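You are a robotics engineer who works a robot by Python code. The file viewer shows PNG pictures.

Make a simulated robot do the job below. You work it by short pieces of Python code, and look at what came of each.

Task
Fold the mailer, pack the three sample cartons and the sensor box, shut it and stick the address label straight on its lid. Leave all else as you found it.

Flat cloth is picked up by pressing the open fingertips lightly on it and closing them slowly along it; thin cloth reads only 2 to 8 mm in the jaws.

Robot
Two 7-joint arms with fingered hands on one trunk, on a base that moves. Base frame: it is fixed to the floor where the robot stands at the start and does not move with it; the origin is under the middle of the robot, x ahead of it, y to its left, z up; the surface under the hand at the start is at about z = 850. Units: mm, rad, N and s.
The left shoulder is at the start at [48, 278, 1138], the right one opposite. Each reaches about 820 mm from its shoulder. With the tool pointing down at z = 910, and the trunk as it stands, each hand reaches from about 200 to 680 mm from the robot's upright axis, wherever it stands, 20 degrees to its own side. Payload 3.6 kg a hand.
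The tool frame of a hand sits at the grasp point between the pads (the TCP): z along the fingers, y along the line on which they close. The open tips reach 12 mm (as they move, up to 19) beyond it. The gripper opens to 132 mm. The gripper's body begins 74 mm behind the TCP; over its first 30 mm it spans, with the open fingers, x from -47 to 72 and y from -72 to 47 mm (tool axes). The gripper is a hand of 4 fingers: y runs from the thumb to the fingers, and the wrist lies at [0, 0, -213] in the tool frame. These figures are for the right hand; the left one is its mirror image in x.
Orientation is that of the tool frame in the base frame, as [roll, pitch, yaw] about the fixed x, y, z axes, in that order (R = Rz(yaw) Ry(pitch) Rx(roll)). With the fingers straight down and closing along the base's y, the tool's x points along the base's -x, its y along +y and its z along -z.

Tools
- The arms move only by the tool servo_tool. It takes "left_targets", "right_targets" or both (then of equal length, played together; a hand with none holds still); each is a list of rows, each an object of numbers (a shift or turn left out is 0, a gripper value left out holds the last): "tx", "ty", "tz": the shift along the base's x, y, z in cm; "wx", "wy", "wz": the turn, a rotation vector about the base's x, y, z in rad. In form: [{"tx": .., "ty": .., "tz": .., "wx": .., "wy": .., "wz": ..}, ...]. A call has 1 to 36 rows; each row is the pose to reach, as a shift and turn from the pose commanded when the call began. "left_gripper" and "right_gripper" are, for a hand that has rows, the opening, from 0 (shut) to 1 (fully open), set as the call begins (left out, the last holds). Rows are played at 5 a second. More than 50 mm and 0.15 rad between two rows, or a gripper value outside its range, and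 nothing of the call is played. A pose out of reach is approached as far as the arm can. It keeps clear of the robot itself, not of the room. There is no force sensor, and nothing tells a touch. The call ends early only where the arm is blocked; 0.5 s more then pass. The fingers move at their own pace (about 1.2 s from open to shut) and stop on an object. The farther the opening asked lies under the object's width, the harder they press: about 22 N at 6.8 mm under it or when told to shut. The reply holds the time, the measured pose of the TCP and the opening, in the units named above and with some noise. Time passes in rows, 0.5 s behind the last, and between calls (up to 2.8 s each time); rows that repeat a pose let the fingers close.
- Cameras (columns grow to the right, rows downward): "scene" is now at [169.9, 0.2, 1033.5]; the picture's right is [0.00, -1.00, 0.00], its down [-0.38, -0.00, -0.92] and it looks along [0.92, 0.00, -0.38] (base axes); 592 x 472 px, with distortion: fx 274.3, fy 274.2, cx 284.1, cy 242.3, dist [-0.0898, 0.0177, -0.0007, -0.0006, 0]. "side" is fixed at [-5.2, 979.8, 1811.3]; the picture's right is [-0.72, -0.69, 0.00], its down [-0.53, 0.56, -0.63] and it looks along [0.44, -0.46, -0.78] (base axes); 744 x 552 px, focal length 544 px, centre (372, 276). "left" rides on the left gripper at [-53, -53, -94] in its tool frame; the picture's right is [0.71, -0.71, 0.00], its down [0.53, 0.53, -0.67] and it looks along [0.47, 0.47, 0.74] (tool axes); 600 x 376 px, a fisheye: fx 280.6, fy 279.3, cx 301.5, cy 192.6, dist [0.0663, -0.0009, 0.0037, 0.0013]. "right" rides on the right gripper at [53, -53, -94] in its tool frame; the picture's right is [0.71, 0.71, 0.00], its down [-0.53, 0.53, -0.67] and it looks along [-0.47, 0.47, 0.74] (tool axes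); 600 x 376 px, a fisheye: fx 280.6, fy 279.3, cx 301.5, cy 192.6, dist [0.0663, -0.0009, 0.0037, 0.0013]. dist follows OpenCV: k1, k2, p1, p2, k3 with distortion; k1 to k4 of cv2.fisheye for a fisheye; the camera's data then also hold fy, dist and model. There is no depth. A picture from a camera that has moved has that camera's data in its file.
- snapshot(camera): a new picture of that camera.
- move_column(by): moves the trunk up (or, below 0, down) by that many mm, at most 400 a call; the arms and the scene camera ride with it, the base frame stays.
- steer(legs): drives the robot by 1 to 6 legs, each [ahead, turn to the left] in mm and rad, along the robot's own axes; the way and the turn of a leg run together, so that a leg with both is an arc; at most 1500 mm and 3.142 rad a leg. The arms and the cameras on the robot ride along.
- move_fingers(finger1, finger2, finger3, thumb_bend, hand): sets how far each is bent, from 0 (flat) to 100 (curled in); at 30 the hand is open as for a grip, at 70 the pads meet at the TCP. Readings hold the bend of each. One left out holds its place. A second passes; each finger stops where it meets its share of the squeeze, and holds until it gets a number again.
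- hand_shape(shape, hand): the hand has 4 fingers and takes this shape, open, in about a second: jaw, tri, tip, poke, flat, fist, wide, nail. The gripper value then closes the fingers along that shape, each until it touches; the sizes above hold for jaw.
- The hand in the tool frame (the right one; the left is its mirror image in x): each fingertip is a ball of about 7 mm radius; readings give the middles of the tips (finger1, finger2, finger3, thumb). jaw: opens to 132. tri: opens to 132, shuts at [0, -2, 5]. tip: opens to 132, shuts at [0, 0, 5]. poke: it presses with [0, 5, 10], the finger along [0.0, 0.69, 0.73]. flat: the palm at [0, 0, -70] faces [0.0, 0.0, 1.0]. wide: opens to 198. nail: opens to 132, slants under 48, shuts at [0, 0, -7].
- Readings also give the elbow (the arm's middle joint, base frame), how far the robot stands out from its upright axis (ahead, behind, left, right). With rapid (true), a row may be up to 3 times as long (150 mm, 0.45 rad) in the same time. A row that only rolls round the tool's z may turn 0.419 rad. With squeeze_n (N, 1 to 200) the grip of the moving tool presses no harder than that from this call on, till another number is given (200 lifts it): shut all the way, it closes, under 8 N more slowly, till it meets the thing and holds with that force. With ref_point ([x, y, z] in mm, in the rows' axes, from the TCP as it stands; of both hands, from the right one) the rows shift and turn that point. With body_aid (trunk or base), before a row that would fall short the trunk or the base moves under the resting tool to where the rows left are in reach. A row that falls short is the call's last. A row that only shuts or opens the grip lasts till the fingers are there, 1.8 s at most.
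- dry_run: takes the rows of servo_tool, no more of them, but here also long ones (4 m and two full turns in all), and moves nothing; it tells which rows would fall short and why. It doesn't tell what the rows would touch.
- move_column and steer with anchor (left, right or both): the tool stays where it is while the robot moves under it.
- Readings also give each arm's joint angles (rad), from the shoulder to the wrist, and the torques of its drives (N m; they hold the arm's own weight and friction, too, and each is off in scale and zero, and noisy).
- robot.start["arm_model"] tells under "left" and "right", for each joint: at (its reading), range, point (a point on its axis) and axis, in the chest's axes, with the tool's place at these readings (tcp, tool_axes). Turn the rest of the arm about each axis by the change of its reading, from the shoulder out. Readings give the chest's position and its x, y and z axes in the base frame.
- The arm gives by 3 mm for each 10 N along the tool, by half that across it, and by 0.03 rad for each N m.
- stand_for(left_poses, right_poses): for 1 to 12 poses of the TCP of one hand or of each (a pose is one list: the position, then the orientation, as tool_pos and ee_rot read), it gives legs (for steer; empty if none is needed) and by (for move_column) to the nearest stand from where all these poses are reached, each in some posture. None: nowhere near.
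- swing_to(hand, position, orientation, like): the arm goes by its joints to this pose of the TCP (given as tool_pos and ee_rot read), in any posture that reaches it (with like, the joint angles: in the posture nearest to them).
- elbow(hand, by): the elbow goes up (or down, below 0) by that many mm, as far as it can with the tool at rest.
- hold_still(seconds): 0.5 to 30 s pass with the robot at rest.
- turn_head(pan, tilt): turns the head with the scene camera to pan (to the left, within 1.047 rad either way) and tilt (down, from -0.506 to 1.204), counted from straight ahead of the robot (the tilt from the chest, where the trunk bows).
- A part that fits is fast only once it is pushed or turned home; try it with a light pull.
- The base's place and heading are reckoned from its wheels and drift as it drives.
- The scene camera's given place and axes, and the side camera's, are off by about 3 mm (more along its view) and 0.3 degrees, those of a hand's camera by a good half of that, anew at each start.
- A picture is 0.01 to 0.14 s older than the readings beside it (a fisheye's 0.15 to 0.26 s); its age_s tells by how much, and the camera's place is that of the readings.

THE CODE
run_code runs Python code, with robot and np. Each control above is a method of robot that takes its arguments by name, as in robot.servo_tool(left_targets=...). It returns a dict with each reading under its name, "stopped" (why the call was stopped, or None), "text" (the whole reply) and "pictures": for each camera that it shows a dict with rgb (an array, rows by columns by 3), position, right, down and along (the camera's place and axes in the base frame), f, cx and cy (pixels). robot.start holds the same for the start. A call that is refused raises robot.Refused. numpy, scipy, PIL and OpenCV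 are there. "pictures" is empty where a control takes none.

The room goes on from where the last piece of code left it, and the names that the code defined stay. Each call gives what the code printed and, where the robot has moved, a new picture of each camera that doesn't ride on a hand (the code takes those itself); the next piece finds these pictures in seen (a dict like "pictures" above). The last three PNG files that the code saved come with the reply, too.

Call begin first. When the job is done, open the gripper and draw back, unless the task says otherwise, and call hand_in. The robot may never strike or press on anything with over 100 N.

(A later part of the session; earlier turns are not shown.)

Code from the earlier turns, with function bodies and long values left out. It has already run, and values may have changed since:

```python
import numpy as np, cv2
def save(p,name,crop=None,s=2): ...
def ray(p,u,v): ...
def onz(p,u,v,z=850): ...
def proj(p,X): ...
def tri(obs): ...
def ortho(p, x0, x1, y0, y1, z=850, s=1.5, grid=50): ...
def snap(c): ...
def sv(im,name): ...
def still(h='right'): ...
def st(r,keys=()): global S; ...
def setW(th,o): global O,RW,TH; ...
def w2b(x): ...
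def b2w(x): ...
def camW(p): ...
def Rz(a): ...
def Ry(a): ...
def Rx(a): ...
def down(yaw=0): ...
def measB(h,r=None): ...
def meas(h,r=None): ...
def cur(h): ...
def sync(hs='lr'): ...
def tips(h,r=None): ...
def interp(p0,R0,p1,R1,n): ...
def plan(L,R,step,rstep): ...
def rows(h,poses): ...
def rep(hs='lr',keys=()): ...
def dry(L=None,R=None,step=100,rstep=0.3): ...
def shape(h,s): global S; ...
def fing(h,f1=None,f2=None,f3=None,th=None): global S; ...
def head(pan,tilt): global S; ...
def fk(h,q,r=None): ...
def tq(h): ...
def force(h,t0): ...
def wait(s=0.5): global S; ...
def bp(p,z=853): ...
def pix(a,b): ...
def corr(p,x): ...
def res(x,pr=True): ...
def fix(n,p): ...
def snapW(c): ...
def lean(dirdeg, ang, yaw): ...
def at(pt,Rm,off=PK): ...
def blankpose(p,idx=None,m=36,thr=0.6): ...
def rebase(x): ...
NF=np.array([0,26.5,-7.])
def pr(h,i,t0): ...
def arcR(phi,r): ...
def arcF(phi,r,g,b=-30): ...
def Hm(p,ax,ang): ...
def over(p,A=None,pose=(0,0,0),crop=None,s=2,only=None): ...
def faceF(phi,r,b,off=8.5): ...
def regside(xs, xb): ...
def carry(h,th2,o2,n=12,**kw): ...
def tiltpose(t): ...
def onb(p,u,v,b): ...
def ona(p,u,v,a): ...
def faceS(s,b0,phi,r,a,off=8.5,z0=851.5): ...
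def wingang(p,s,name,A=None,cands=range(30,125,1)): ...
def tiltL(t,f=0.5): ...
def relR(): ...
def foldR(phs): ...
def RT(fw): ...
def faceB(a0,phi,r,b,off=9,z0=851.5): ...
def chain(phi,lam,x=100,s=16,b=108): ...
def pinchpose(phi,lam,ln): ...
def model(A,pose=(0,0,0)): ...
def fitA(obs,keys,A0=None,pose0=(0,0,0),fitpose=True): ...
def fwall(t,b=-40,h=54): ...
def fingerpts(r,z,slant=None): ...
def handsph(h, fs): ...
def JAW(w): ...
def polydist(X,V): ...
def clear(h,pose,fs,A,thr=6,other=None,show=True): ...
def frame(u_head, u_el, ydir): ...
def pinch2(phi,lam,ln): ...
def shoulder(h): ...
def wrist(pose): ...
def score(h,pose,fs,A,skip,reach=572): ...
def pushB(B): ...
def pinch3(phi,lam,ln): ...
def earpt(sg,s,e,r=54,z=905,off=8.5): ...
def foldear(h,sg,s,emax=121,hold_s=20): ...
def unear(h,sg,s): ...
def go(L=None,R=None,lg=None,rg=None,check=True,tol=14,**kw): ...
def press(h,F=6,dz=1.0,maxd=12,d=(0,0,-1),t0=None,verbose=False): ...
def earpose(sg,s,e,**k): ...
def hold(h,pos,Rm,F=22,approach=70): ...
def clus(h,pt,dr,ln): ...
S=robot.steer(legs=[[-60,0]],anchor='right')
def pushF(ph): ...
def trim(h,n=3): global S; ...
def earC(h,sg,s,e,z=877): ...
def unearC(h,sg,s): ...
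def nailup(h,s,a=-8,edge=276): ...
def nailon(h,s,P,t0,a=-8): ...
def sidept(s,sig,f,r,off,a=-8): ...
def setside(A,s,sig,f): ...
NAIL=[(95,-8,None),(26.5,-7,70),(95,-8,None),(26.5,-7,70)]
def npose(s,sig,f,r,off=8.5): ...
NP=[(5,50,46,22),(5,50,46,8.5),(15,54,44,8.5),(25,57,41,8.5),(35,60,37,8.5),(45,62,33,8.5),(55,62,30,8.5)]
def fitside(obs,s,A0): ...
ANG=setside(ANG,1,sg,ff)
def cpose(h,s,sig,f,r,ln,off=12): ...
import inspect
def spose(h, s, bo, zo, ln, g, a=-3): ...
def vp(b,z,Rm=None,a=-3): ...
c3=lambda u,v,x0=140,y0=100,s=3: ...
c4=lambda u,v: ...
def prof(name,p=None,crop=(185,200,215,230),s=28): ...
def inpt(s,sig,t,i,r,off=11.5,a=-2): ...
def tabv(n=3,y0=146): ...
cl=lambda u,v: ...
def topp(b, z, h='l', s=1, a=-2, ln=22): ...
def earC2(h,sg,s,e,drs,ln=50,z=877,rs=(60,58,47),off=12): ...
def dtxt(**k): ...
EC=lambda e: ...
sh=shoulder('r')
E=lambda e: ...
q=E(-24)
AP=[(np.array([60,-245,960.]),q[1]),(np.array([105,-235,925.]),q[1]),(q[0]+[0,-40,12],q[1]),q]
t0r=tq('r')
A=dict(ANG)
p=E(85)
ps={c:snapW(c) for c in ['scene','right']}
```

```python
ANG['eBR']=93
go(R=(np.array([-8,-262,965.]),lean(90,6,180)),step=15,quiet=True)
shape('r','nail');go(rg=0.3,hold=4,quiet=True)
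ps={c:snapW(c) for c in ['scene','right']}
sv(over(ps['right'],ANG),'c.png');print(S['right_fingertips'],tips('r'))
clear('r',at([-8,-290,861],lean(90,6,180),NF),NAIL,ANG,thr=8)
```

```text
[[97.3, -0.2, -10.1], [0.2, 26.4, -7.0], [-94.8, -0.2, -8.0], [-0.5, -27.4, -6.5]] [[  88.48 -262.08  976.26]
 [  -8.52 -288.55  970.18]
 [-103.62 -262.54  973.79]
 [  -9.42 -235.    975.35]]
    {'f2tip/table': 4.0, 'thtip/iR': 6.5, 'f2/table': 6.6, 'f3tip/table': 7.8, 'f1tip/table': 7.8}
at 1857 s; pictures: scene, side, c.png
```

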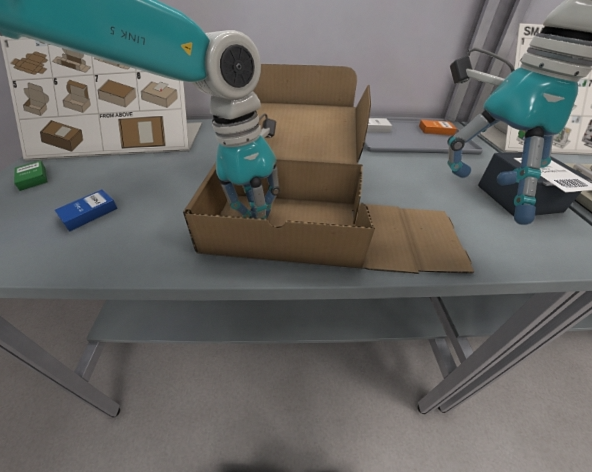

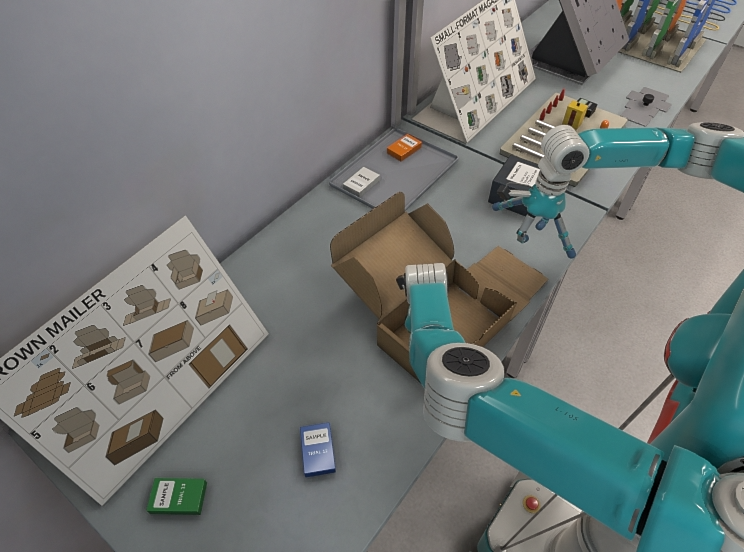

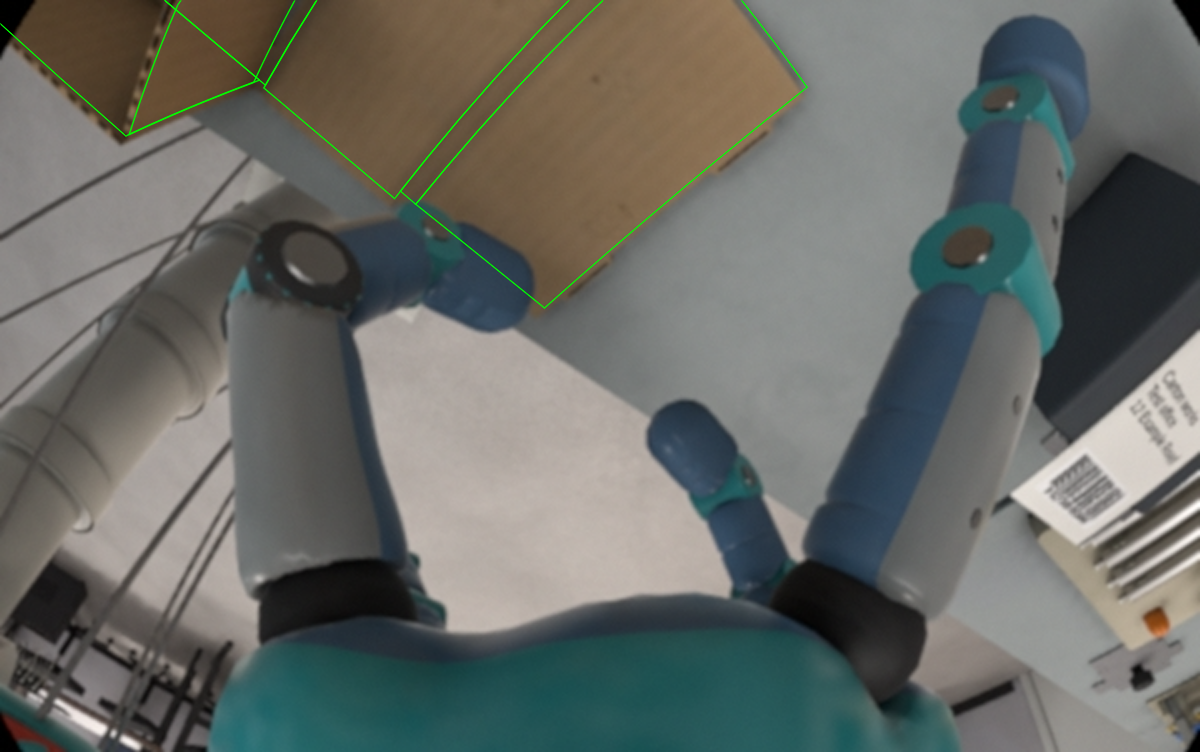

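```python
P,t0=nailup('r',-1,a=-8,edge=276.5)
ps={c:snapW(c) for c in ['scene','right']}
A=setside(ANG,-1,0,40)
sv(over(ps['scene'],A,crop=(300,100,560,300),s=4),'b.png');sv(over(ps['right'],A),'c.png')
```

```text
trim r [0.97 0.71 0.62]
[  -8.   -262.41  849.81] [  -9.2  -290.39  855.98] [-1.23 -1.39  3.62] [0.9, 26.4, -7.2]
[  -8.   -260.41  849.81] [  -8.81 -288.87  855.64] [-0.17 -2.99  4.16] [0.9, 26.4, -7.2]
[  -8.   -258.41  849.81] [  -8.25 -286.62  856.06] [-0.31 -2.52  7.11] [0.3, 26.3, -7.2]
[  -8.   -256.41  849.81] [  -9.02 -285.41  856.78] [-0.99 -4.02  7.1 ] [-0.6, 26.5, -7.1]
[  -8.   -254.41  849.81] [  -7.99 -284.51  856.31] [-1.2  -3.4   5.88] [-0.3, 28.4, -7.3]
[  -8.   -252.41  849.81] [  -8.06 -284.2   857.7 ] [-0.06 -4.31  6.07] [-0.3, 28.4, -7.3]
[  -8.   -250.41  849.81] [  -9.71 -282.74  857.46] [-0.46 -5.56  6.95] [-0.3, 28.4, -7.3]
[  -8.   -248.41  849.81] [  -7.95 -281.7   855.48] [-0.12 -7.81  8.09] [0.2, 28.9, -6.2]
[  -8.   -246.41  849.81] [  -8.46 -280.1   855.9 ] [ -0.28 -10.     9.21] [0.2, 28.9, -6.2]
r0 67.6000000000005
[  -8.   -233.43  905.75] [  -8.98 -261.51  906.14] [-0.44 -9.81  7.25] [0.0, 19.1, -10.6]
at 1870 s; pictures: scene, side, b.png, c.png
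```

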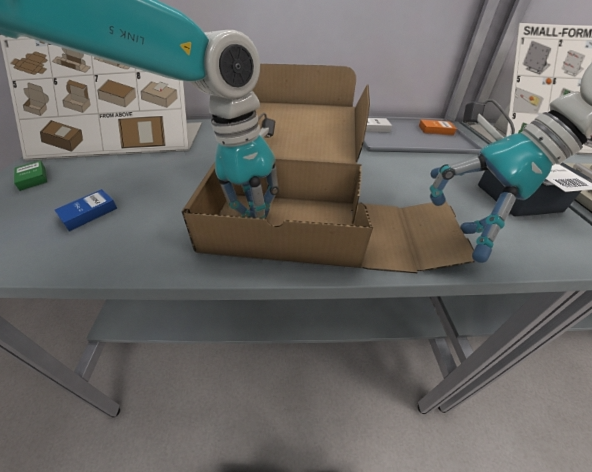

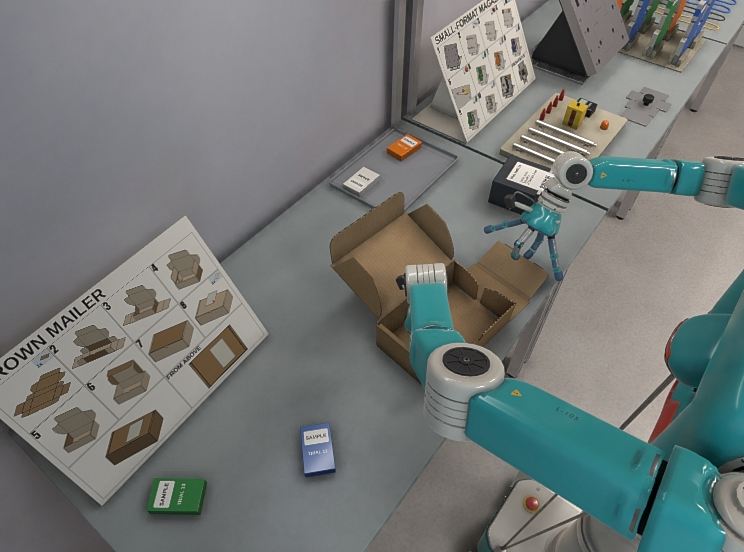

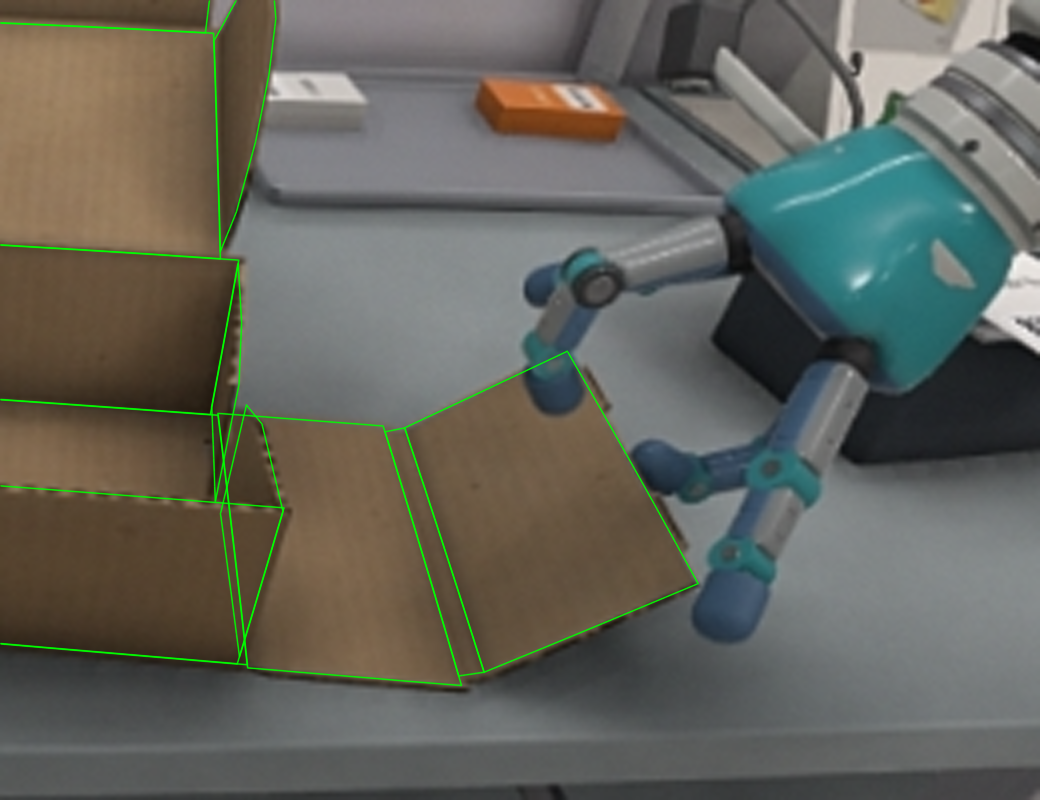

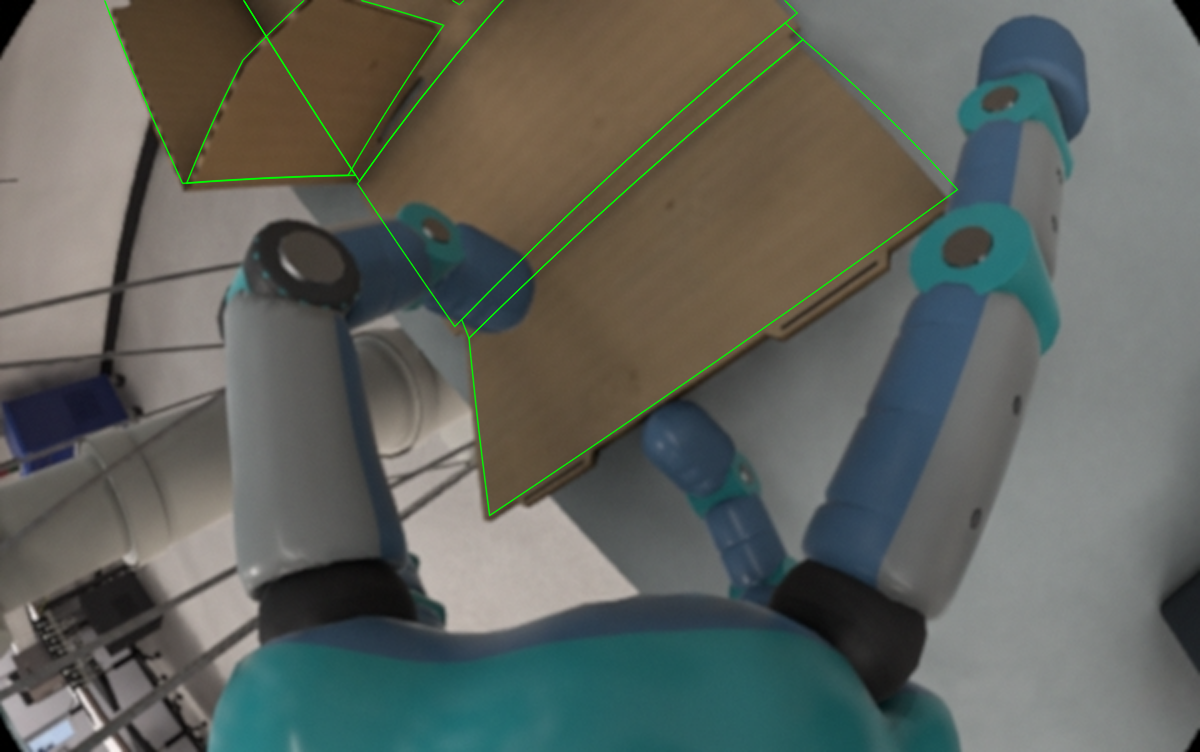

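```python
nailon('r',-1,P,t0)
ps={c:snapW(c) for c in ['scene','right']}
A=setside(ANG,-1,0,88)
sv(over(ps['scene'],A,crop=(300,100,560,300),s=4),'b.png');sv(over(ps['right'],A),'c.png')
```

```text
50[  -8.   -225.74  914.85] [  -8.84 -247.07  918.01] [ 2.43 -2.95  2.22] [-0.2, 14.2, -12.4]
60[  -8.   -216.45  922.58] [  -7.56 -251.5   916.05] [ -1.33 -11.8   11.11] [0.0, 28.7, -7.3]
70[  -8.   -205.45  927.7 ] [  -8.7  -233.87  925.26] [ 0.06 -6.55 10.28] [0.3, 24.4, -6.7]
80[  -8.   -193.56  929.86] [  -8.24 -219.12  926.19] [-0.16 -5.63 12.97] [0.3, 24.4, -6.7]
92[  -8.   -179.36  927.86] [  -9.03 -217.28  901.58] [ 1.06 -1.98 -1.18] [0.8, 44.5, 0.1]
at 1878 s; pictures: scene, side, b.png, c.png
```

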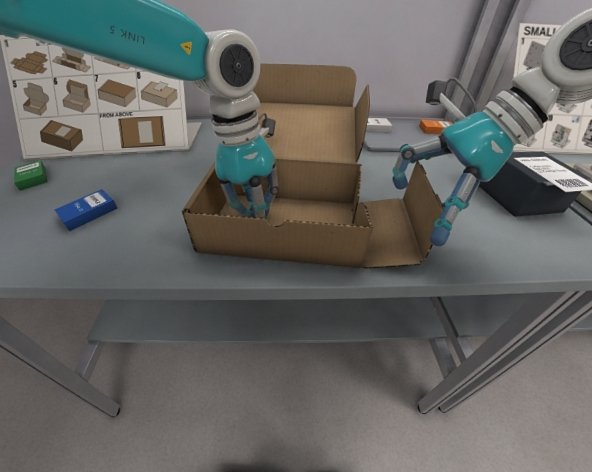

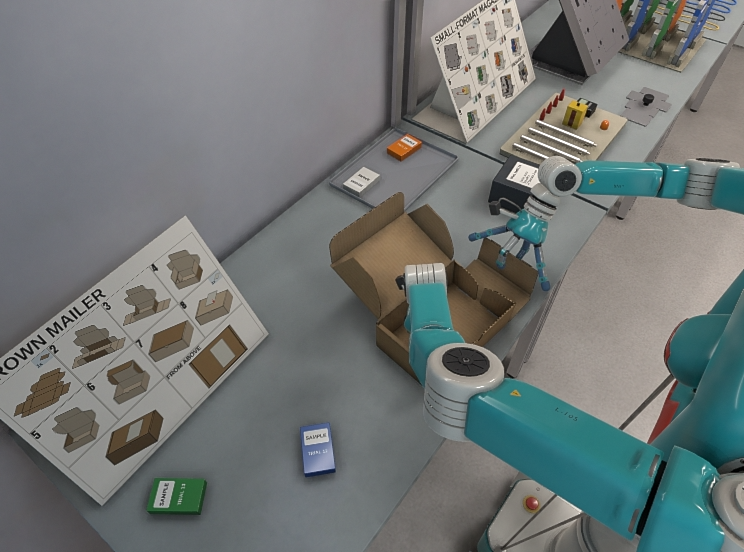

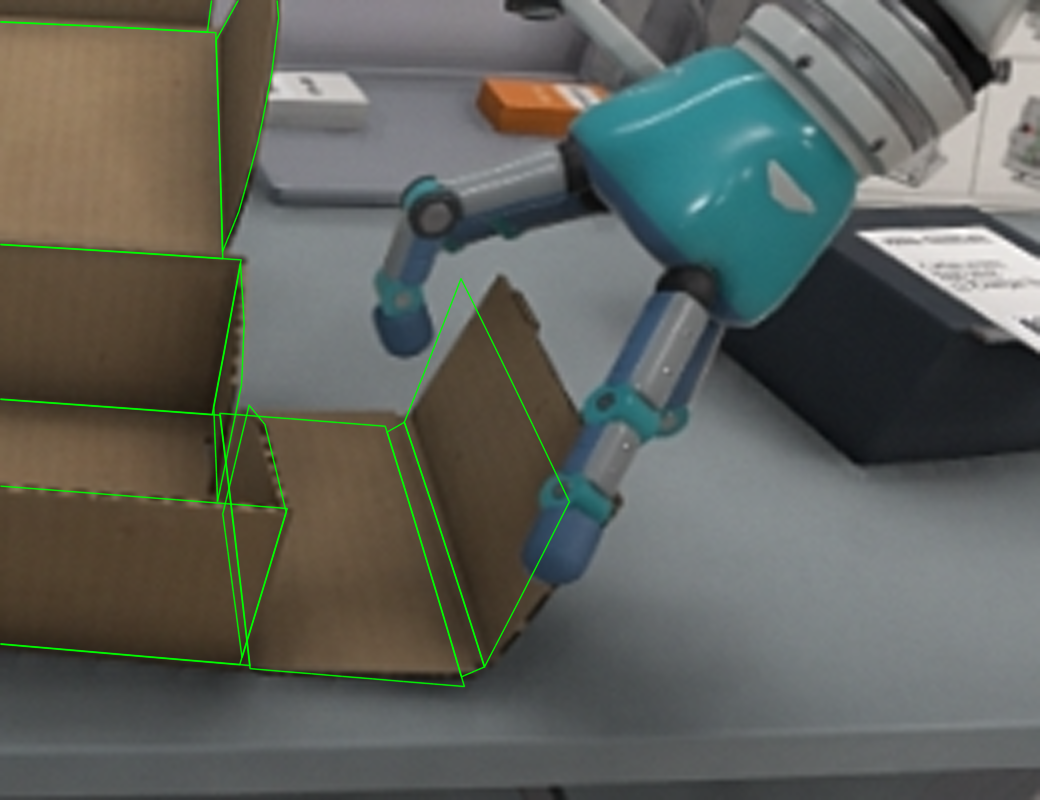

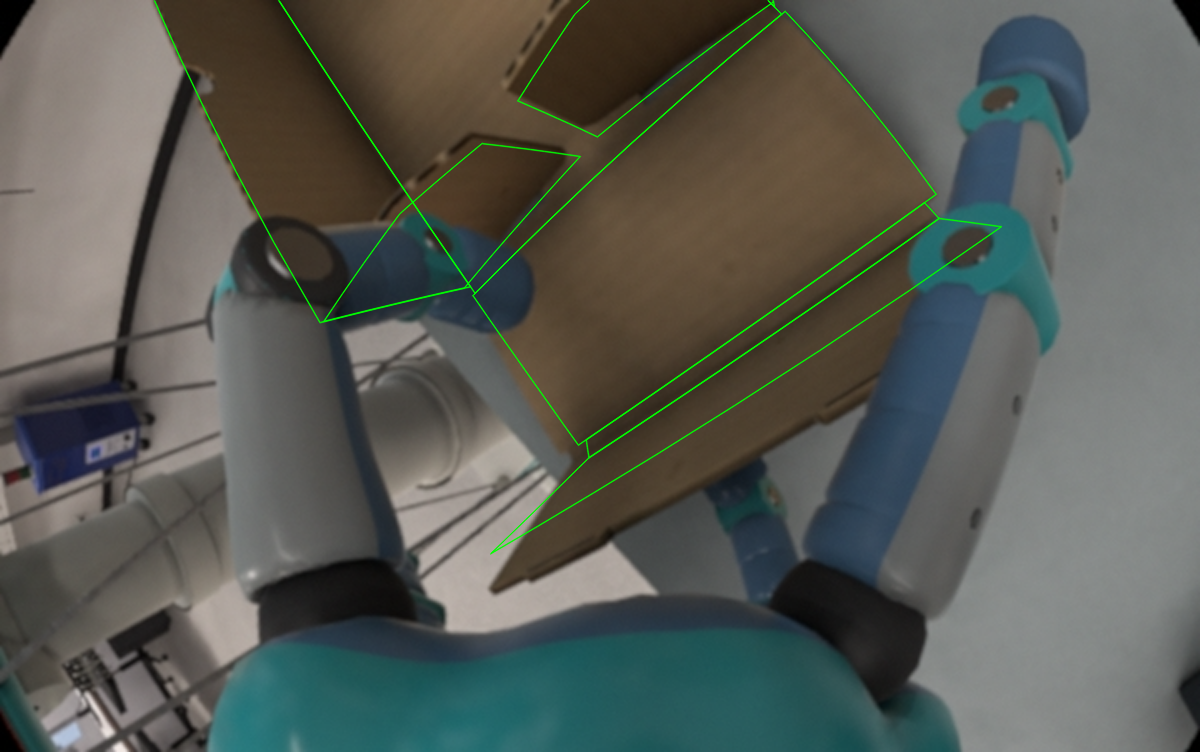

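```python
wait(6);pr('r',1,t0);print(NP,S['right_bend'])
ps={c:snapW(c) for c in ['scene','right']}
A=setside(ANG,-1,4,74)
sv(over(ps['scene'],A,crop=(300,100,560,300),s=4),'b.png');sv(over(ps['right'],A),'c.png')
```

```text
[  -8.   -179.36  927.86] [  -9.77 -206.55  918.17] [ 0.79 -2.36 -1.59] [0.0, 27.2, -7.3]
[(5, 50, 46, 22), (5, 50, 46, 8.5), (15, 54, 44, 8.5), (25, 57, 41, 8.5), (35, 60, 37, 8.5), (45, 62, 33, 8.5), (55, 62, 30, 8.5)] [5.0, 62.0, 6.0, 51.0]
at 1885 s; pictures: scene, side, b.png, c.png
```

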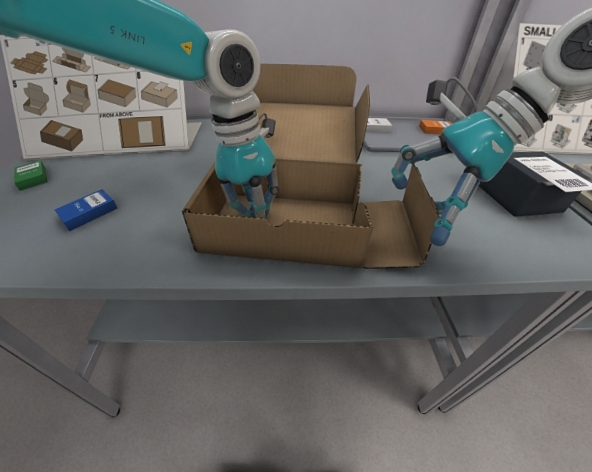

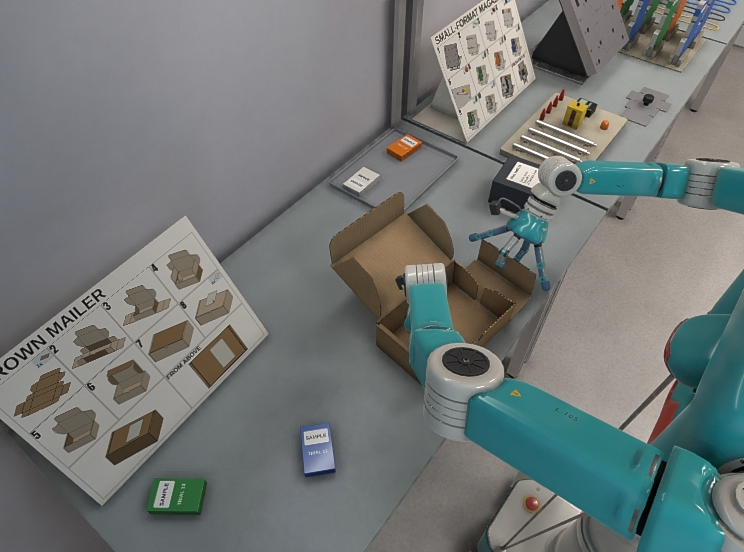

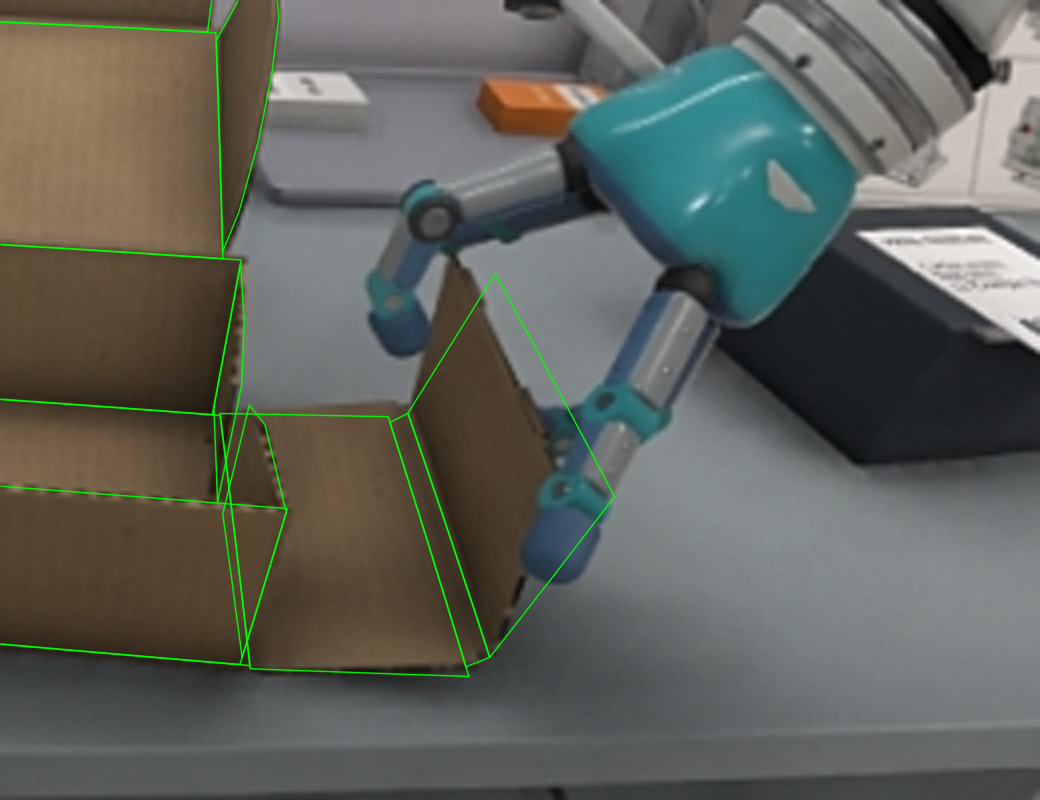

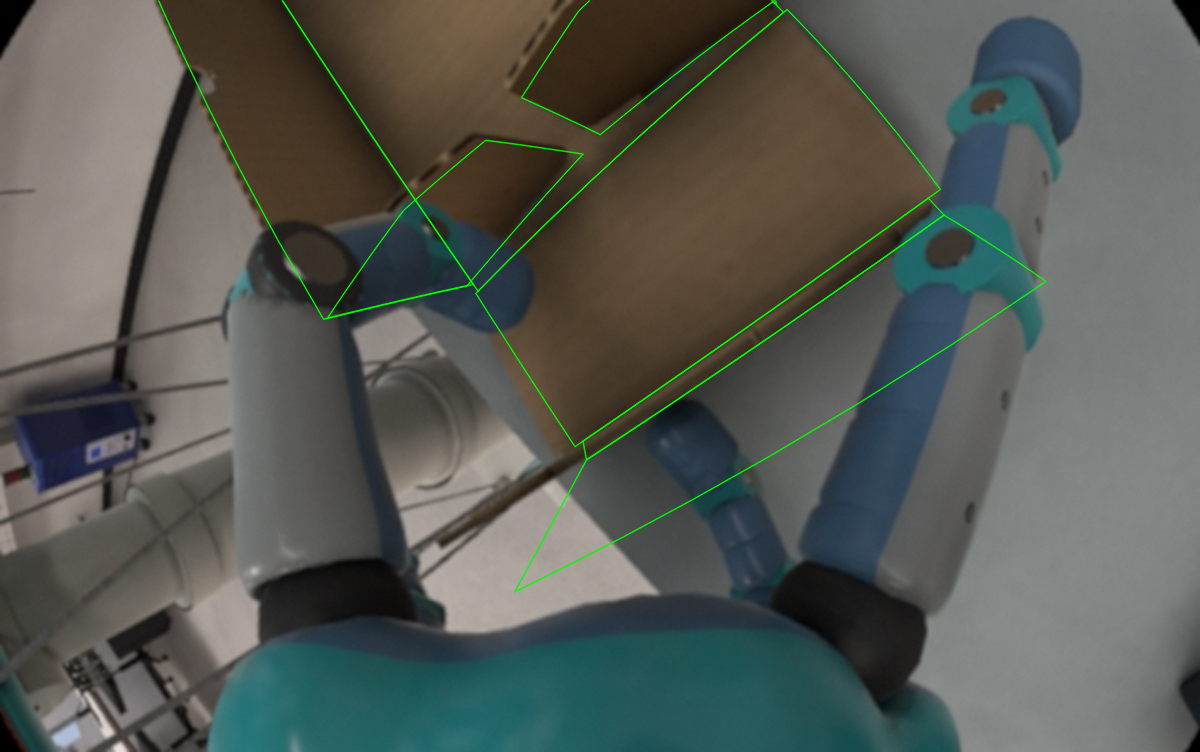

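```python
NP2=[(8,78,52,9),(10,72,46,9),(18,68,43,8.5),(26,66,41,8.5),(35,64,37,8.5),(45,63,33,8.5),(55,62,30,8.5)]
for w in NP2:
    go(R=npose(-1,*w),step=4,quiet=True);print(w,end='');pr('r',1,t0)
ps={c:snapW(c) for c in ['scene','right']}
A=setside(ANG,-1,40,80)
sv(over(ps['scene'],A,crop=(300,100,560,300),s=4),'b.png');sv(over(ps['right'],A),'c.png')
```

```text
(8, 78, 52, 9)[  -8.   -185.46  927.16] [ -10.94 -211.98  919.14] [ 1.02 -0.88 -1.98] [0.3, 25.3, -7.5]
(10, 72, 46, 9)[  -8.   -187.86  922.69] [  -9.81 -213.25  915.64] [ 1.1  -1.14 -0.91] [0.3, 25.3, -7.5]
(18, 68, 43, 8.5)[  -8.   -180.91  931.3 ] [ -10.3  -207.34  919.83] [ 1.46 -1.76 -2.01] [-0.1, 26.9, -6.5]
(26, 66, 41, 8.5)[  -8.   -171.85  940.42] [  -9.25 -197.84  930.83] [ 0.85 -1.48 -1.89] [0.7, 25.8, -7.1]
(35, 64, 37, 8.5)[  -8.   -160.53  947.57] [ -10.27 -186.96  938.53] [-0.43 -3.13 -0.58] [0.7, 25.8, -7.1]
(45, 63, 33, 8.5)[  -8.   -146.28  954.05] [  -8.69 -172.21  945.03] [ 0.04 -3.27 -0.88] [0.7, 25.8, -7.1]
(55, 62, 30, 8.5)[  -8.   -131.17  959.16] [ -10.71 -157.37  949.01] [ 0.98 -2.36 -1.3 ] [-0.1, 26.3, -6.2]
at 1892 s; pictures: scene, side, b.png, c.png
```

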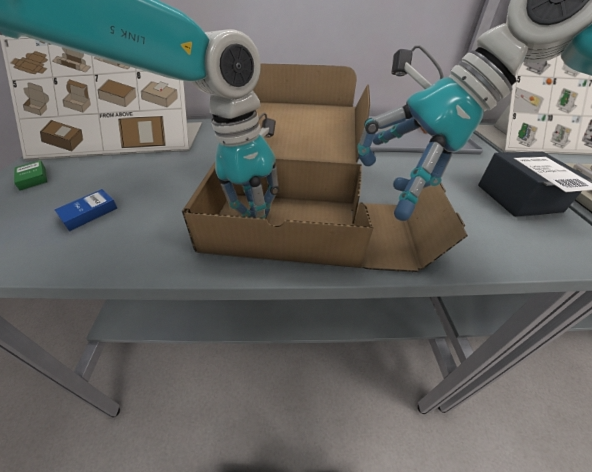

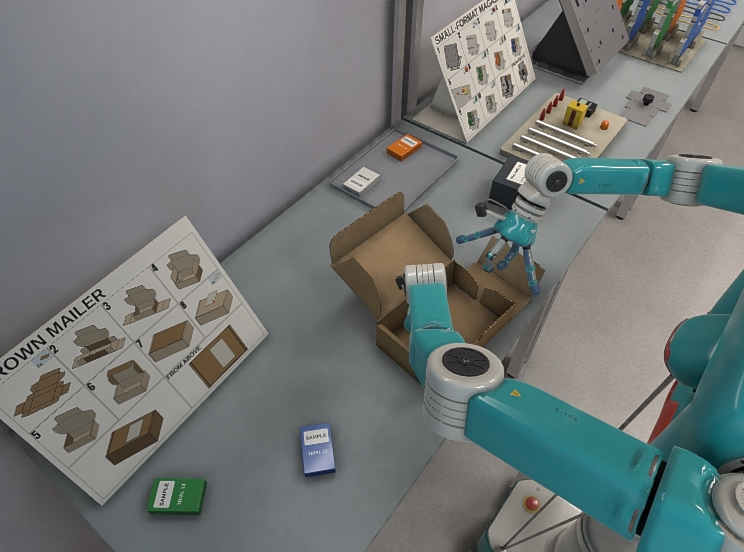

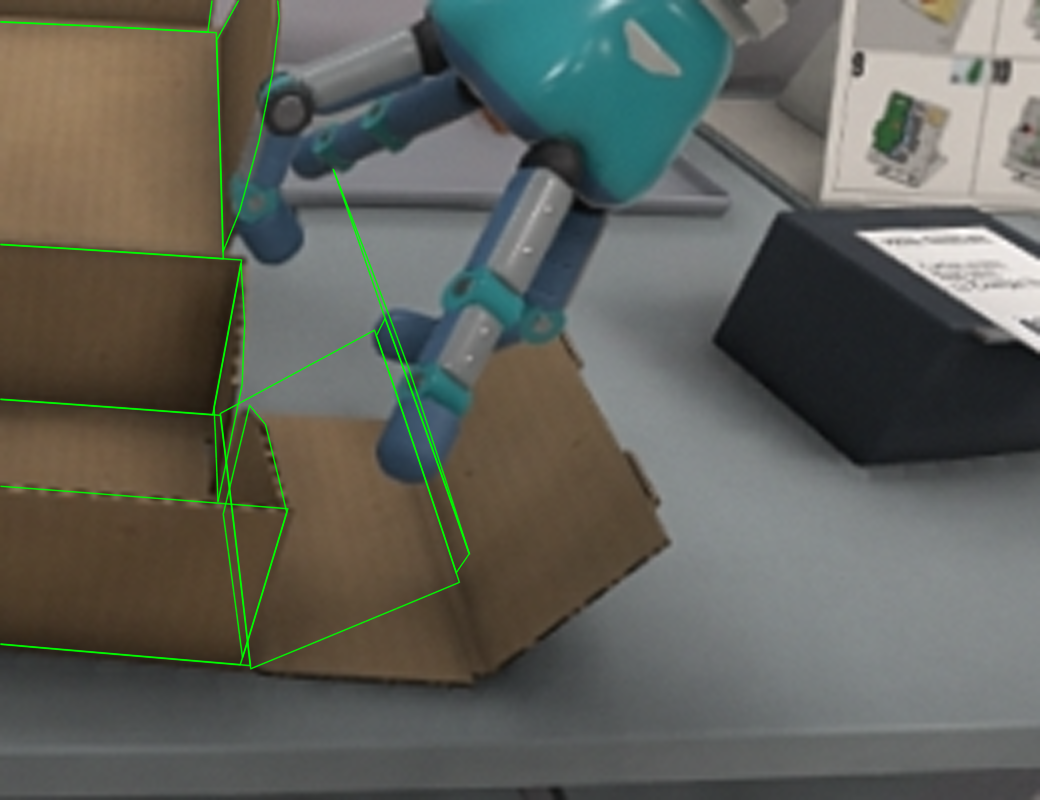

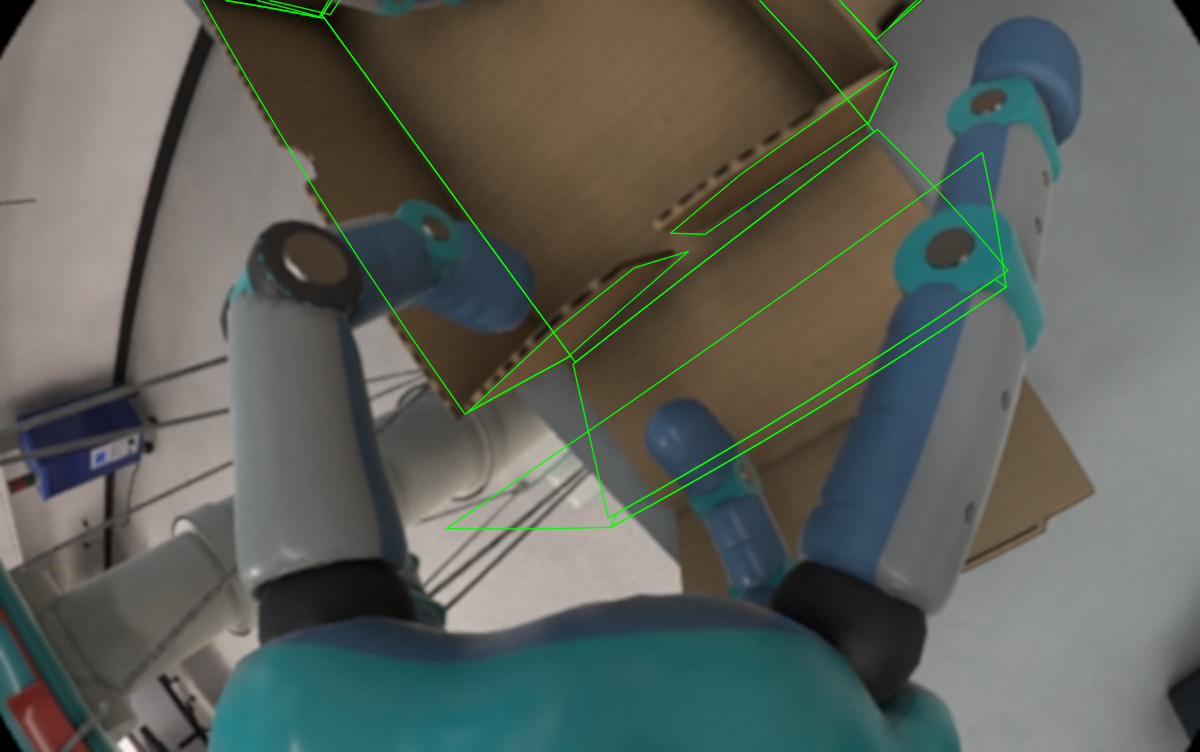

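```python
go(R=(np.array([-25,-215,985.]),lean(90,20,195)),step=15,quiet=True)
shape('r','jaw');go(rg=0,hold=5,quiet=True)
go(R=clus('r',[-20,-250,985],85,30),step=15,quiet=True,hold=1)
ps={c:snapW(c) for c in ['scene','right']}
A=setside(ANG,-1,1,54)
sv(over(ps['scene'],A,crop=(300,100,560,300),s=4),'b.png');sv(over(ps['right'],A),'c.png')
def cp(sig,f,r,ln,off=12): return clus('r',sidept(-1,sig,f,r,off,a=-16),85,ln)
CR=[(1,55,30,64,45),(1,55,30,64,22),(1,57,30,64,12),(10,62,28,63,12),(20,64,25,61,12),(32,65,20,58,12),(44,66,15,54,12),(56,66,10,48,12)]
for w in CR:
    p=cp(*w);print(w,p[0],wrist(p),end='');clear('r',p,JAW(0),setside(ANG,-1,w[0],w[1]),thr=5)
print(dtxt(R=[cp(1,55,50,60,60)]+[cp(*w) for w in CR]))
print(b2w([385,25,930]),b2w([345,-20,930]))
```

```text
(1, 55, 30, 64, 45) [ -16.39 -259.64  858.28] [ -33.08 -450.35  951.65]    {'f3/table': -8.6, 'f2/table': -8.6, 'f2tip/table': -7.7, 'f3tip/table': -7.7, 'palm/table': 2.2, 'thtip/table': 3.5, 'f1tip/table': 3.5}
(1, 55, 30, 64, 22) [ -16.39 -240.57  871.14] [ -33.08 -431.29  964.51]    {'f3/table': 4.3, 'f2/table': 4.3}
(1, 57, 30, 64, 12) [ -16.39 -231.57  877.77] [ -33.08 -422.28  971.14]    {'th/iR': -3.8, 'thtip/iR': -3.4, 'f1tip/iR': -2.1, 'f1/iR': -1.9}
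(10, 62, 28, 63, 12) [ -16.39 -223.53  894.55] [ -32.93 -412.59  991.25]    {'thtip/iR': -1.1, 'f1tip/iR': -0.1, 'th/iR': 0.1, 'f1/iR': 2.3}
(20, 64, 25, 61, 12) [ -16.38 -213.53  908.92] [ -32.62 -399.11 1012.19]    {'thtip/iR': -0.3, 'f1tip/iR': 0.6, 'th/iR': 3.2}
(32, 65, 20, 58, 12) [ -16.37 -200.11  921.71] [ -32.11 -380.05 1034.58]    {'thtip/iR': 0.5, 'f1tip/iR': 1.3, 'f3tip/iR': 4.6}
(44, 66, 15, 54, 12) [ -16.35 -185.45  931.7 ] [ -31.37 -357.12 1056.9 ]    {'thtip/iR': 1.2, 'f1tip/iR': 2.0, 'f3tip/iR': 3.9, 'f2tip/iR': 4.7}
(56, 66, 10, 48, 12) [ -16.32 -170.37  938.95] [ -30.12 -328.06 1081.47]    {'thtip/iR': 1.7, 'f1tip/iR': 2.5, 'f3tip/iR': 3.4, 'f2tip/iR': 4.2, 'f3tip/tR': 4.3, 'f2tip/tR': 4.8}
every row is in reach
[  85.61 -393.81  930.  ] [  46.92 -439.94  930.  ]
at 1902 s; pictures: scene, side, b.png, c.png
```

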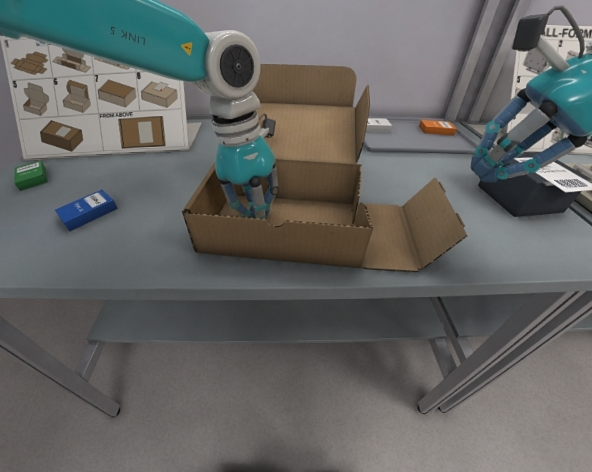

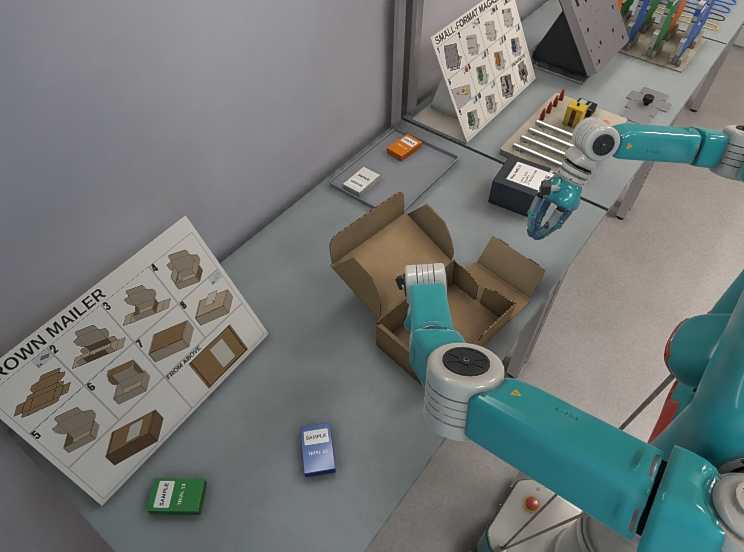

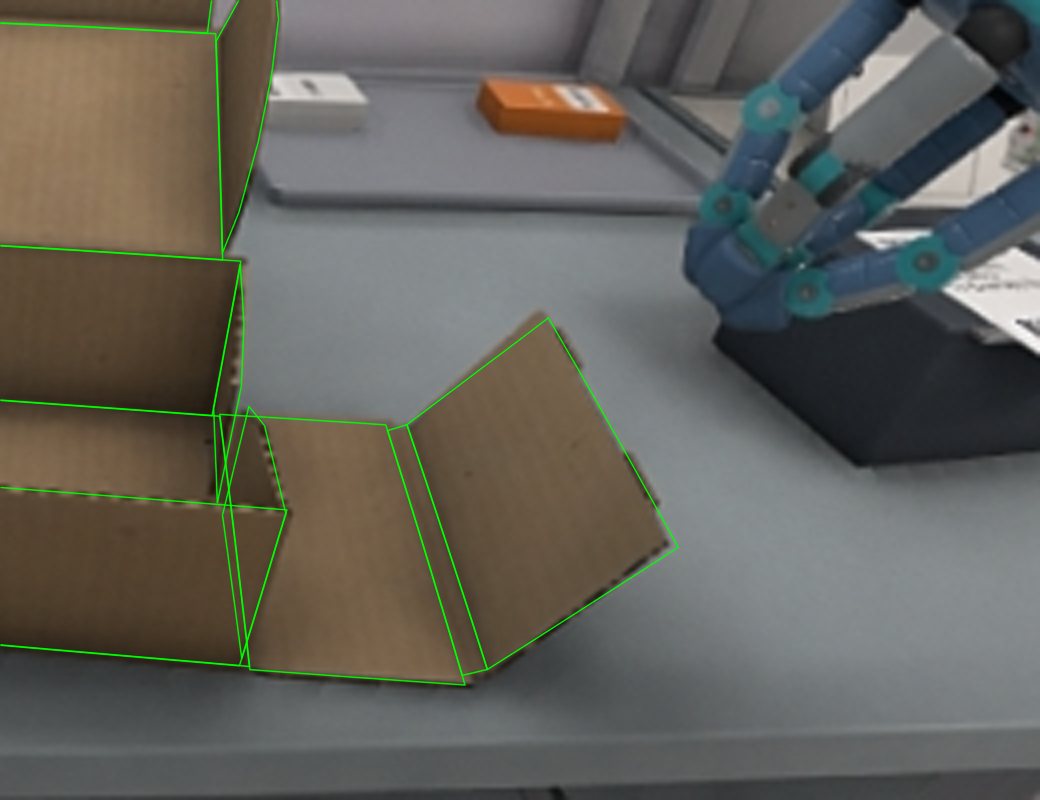

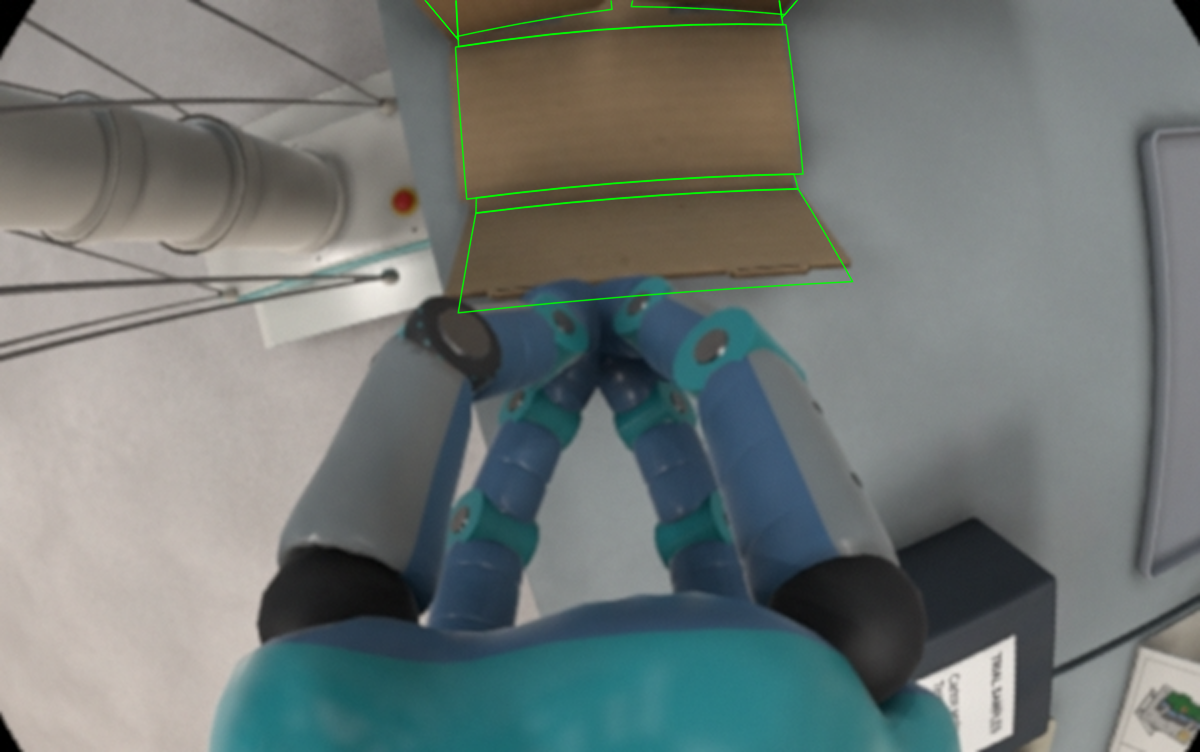

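```python
print(onz(ps['scene'],(557,191),930))
go(R=[clus('r',[-18,-275,935],85,52),clus('r',[-18,-270,885],85,63),clus('r',[-16,-252,875],85,64)],step=10,quiet=True,hold=1);t0r=tq('r');print(meas('r')[0]-cur('r')[0],S['right_elbow'])
CR=[(1,59,29,64,12),(10,63,27,63,12),(20,65,24,61,12),(32,66,19,58,12),(44,66,14,54,12),(56,66,9,48,12)]
for w in CR:
    go(R=cp(*w),step=4,quiet=True);print(w,meas('r')[0]-cur('r')[0],force('r',t0r))
ps={c:snapW(c) for c in ['scene','right']}
A=setside(ANG,-1,56,66)
sv(over(ps['scene'],A,crop=(300,100,560,300),s=4),'b.png');sv(over(ps['right'],A),'c.png')
```

```text
Traceback (most recent call last):
  File "code154", line 1, in <module>
    print(onz(ps['scene'],(557,191),930))
          ~~~^^^^^^^^^^^^^^^^^^^^^^^^^^^
  File "code2", line 13, in onz
    o,d=ray(p,u,v); return o+d*(z-o[2])/d[2]
        ~~~^^^^^^^
  File "code2", line 5, in ray
    pt=np.array([[[u,v]]],float)
ValueError: setting an array element with a sequence. The requested array has an inhomogeneous shape after 3 dimensions. The detected shape was (1, 1, 2) + inhomogeneous part.
at 1902 s; pictures: none, as the robot has not moved
```

```python
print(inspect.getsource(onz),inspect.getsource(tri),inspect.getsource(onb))
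lp=onz(ps['scene'],557,191,930);print(lp)
assert lp[0]>30
go(R=[clus('r',[-18,-275,935],85,52),clus('r',[-18,-270,885],85,63),clus('r',[-16,-252,875],85,64)],step=10,quiet=True,hold=1);t0r=tq('r');print(meas('r')[0]-cur('r')[0],S['right_elbow'])
CR=[(1,59,29,64,12),(10,63,27,63,12),(20,65,24,61,12),(32,66,19,58,12),(44,66,14,54,12),(56,66,9,48,12)]
for w in CR:
    go(R=cp(*w),step=4,quiet=True);print(w,meas('r')[0]-cur('r')[0],force('r',t0r))
ps={c:snapW(c) for c in ['scene','right']}
A=setside(ANG,-1,56,66)
sv(over(ps['scene'],A,crop=(300,100,560,300),s=4),'b.png');sv(over(ps['right'],A),'c.png')
```

```text
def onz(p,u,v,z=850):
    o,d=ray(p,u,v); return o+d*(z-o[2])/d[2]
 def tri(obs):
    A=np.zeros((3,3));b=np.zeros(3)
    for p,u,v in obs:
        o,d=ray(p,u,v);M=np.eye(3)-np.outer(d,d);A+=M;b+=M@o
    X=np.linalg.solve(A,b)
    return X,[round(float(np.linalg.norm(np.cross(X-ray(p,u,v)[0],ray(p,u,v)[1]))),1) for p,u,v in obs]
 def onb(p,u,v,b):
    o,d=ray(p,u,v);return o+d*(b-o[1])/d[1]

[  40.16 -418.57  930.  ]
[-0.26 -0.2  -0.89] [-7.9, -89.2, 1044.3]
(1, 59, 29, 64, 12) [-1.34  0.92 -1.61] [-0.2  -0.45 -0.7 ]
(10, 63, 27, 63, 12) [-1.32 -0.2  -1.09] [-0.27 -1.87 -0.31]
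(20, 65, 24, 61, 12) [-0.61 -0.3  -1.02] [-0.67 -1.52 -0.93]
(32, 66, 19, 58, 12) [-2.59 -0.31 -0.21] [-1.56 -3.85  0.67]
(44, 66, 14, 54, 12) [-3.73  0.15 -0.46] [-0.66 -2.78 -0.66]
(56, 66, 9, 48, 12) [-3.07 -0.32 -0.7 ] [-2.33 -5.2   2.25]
at 1914 s; pictures: scene, side, b.png, c.png
```

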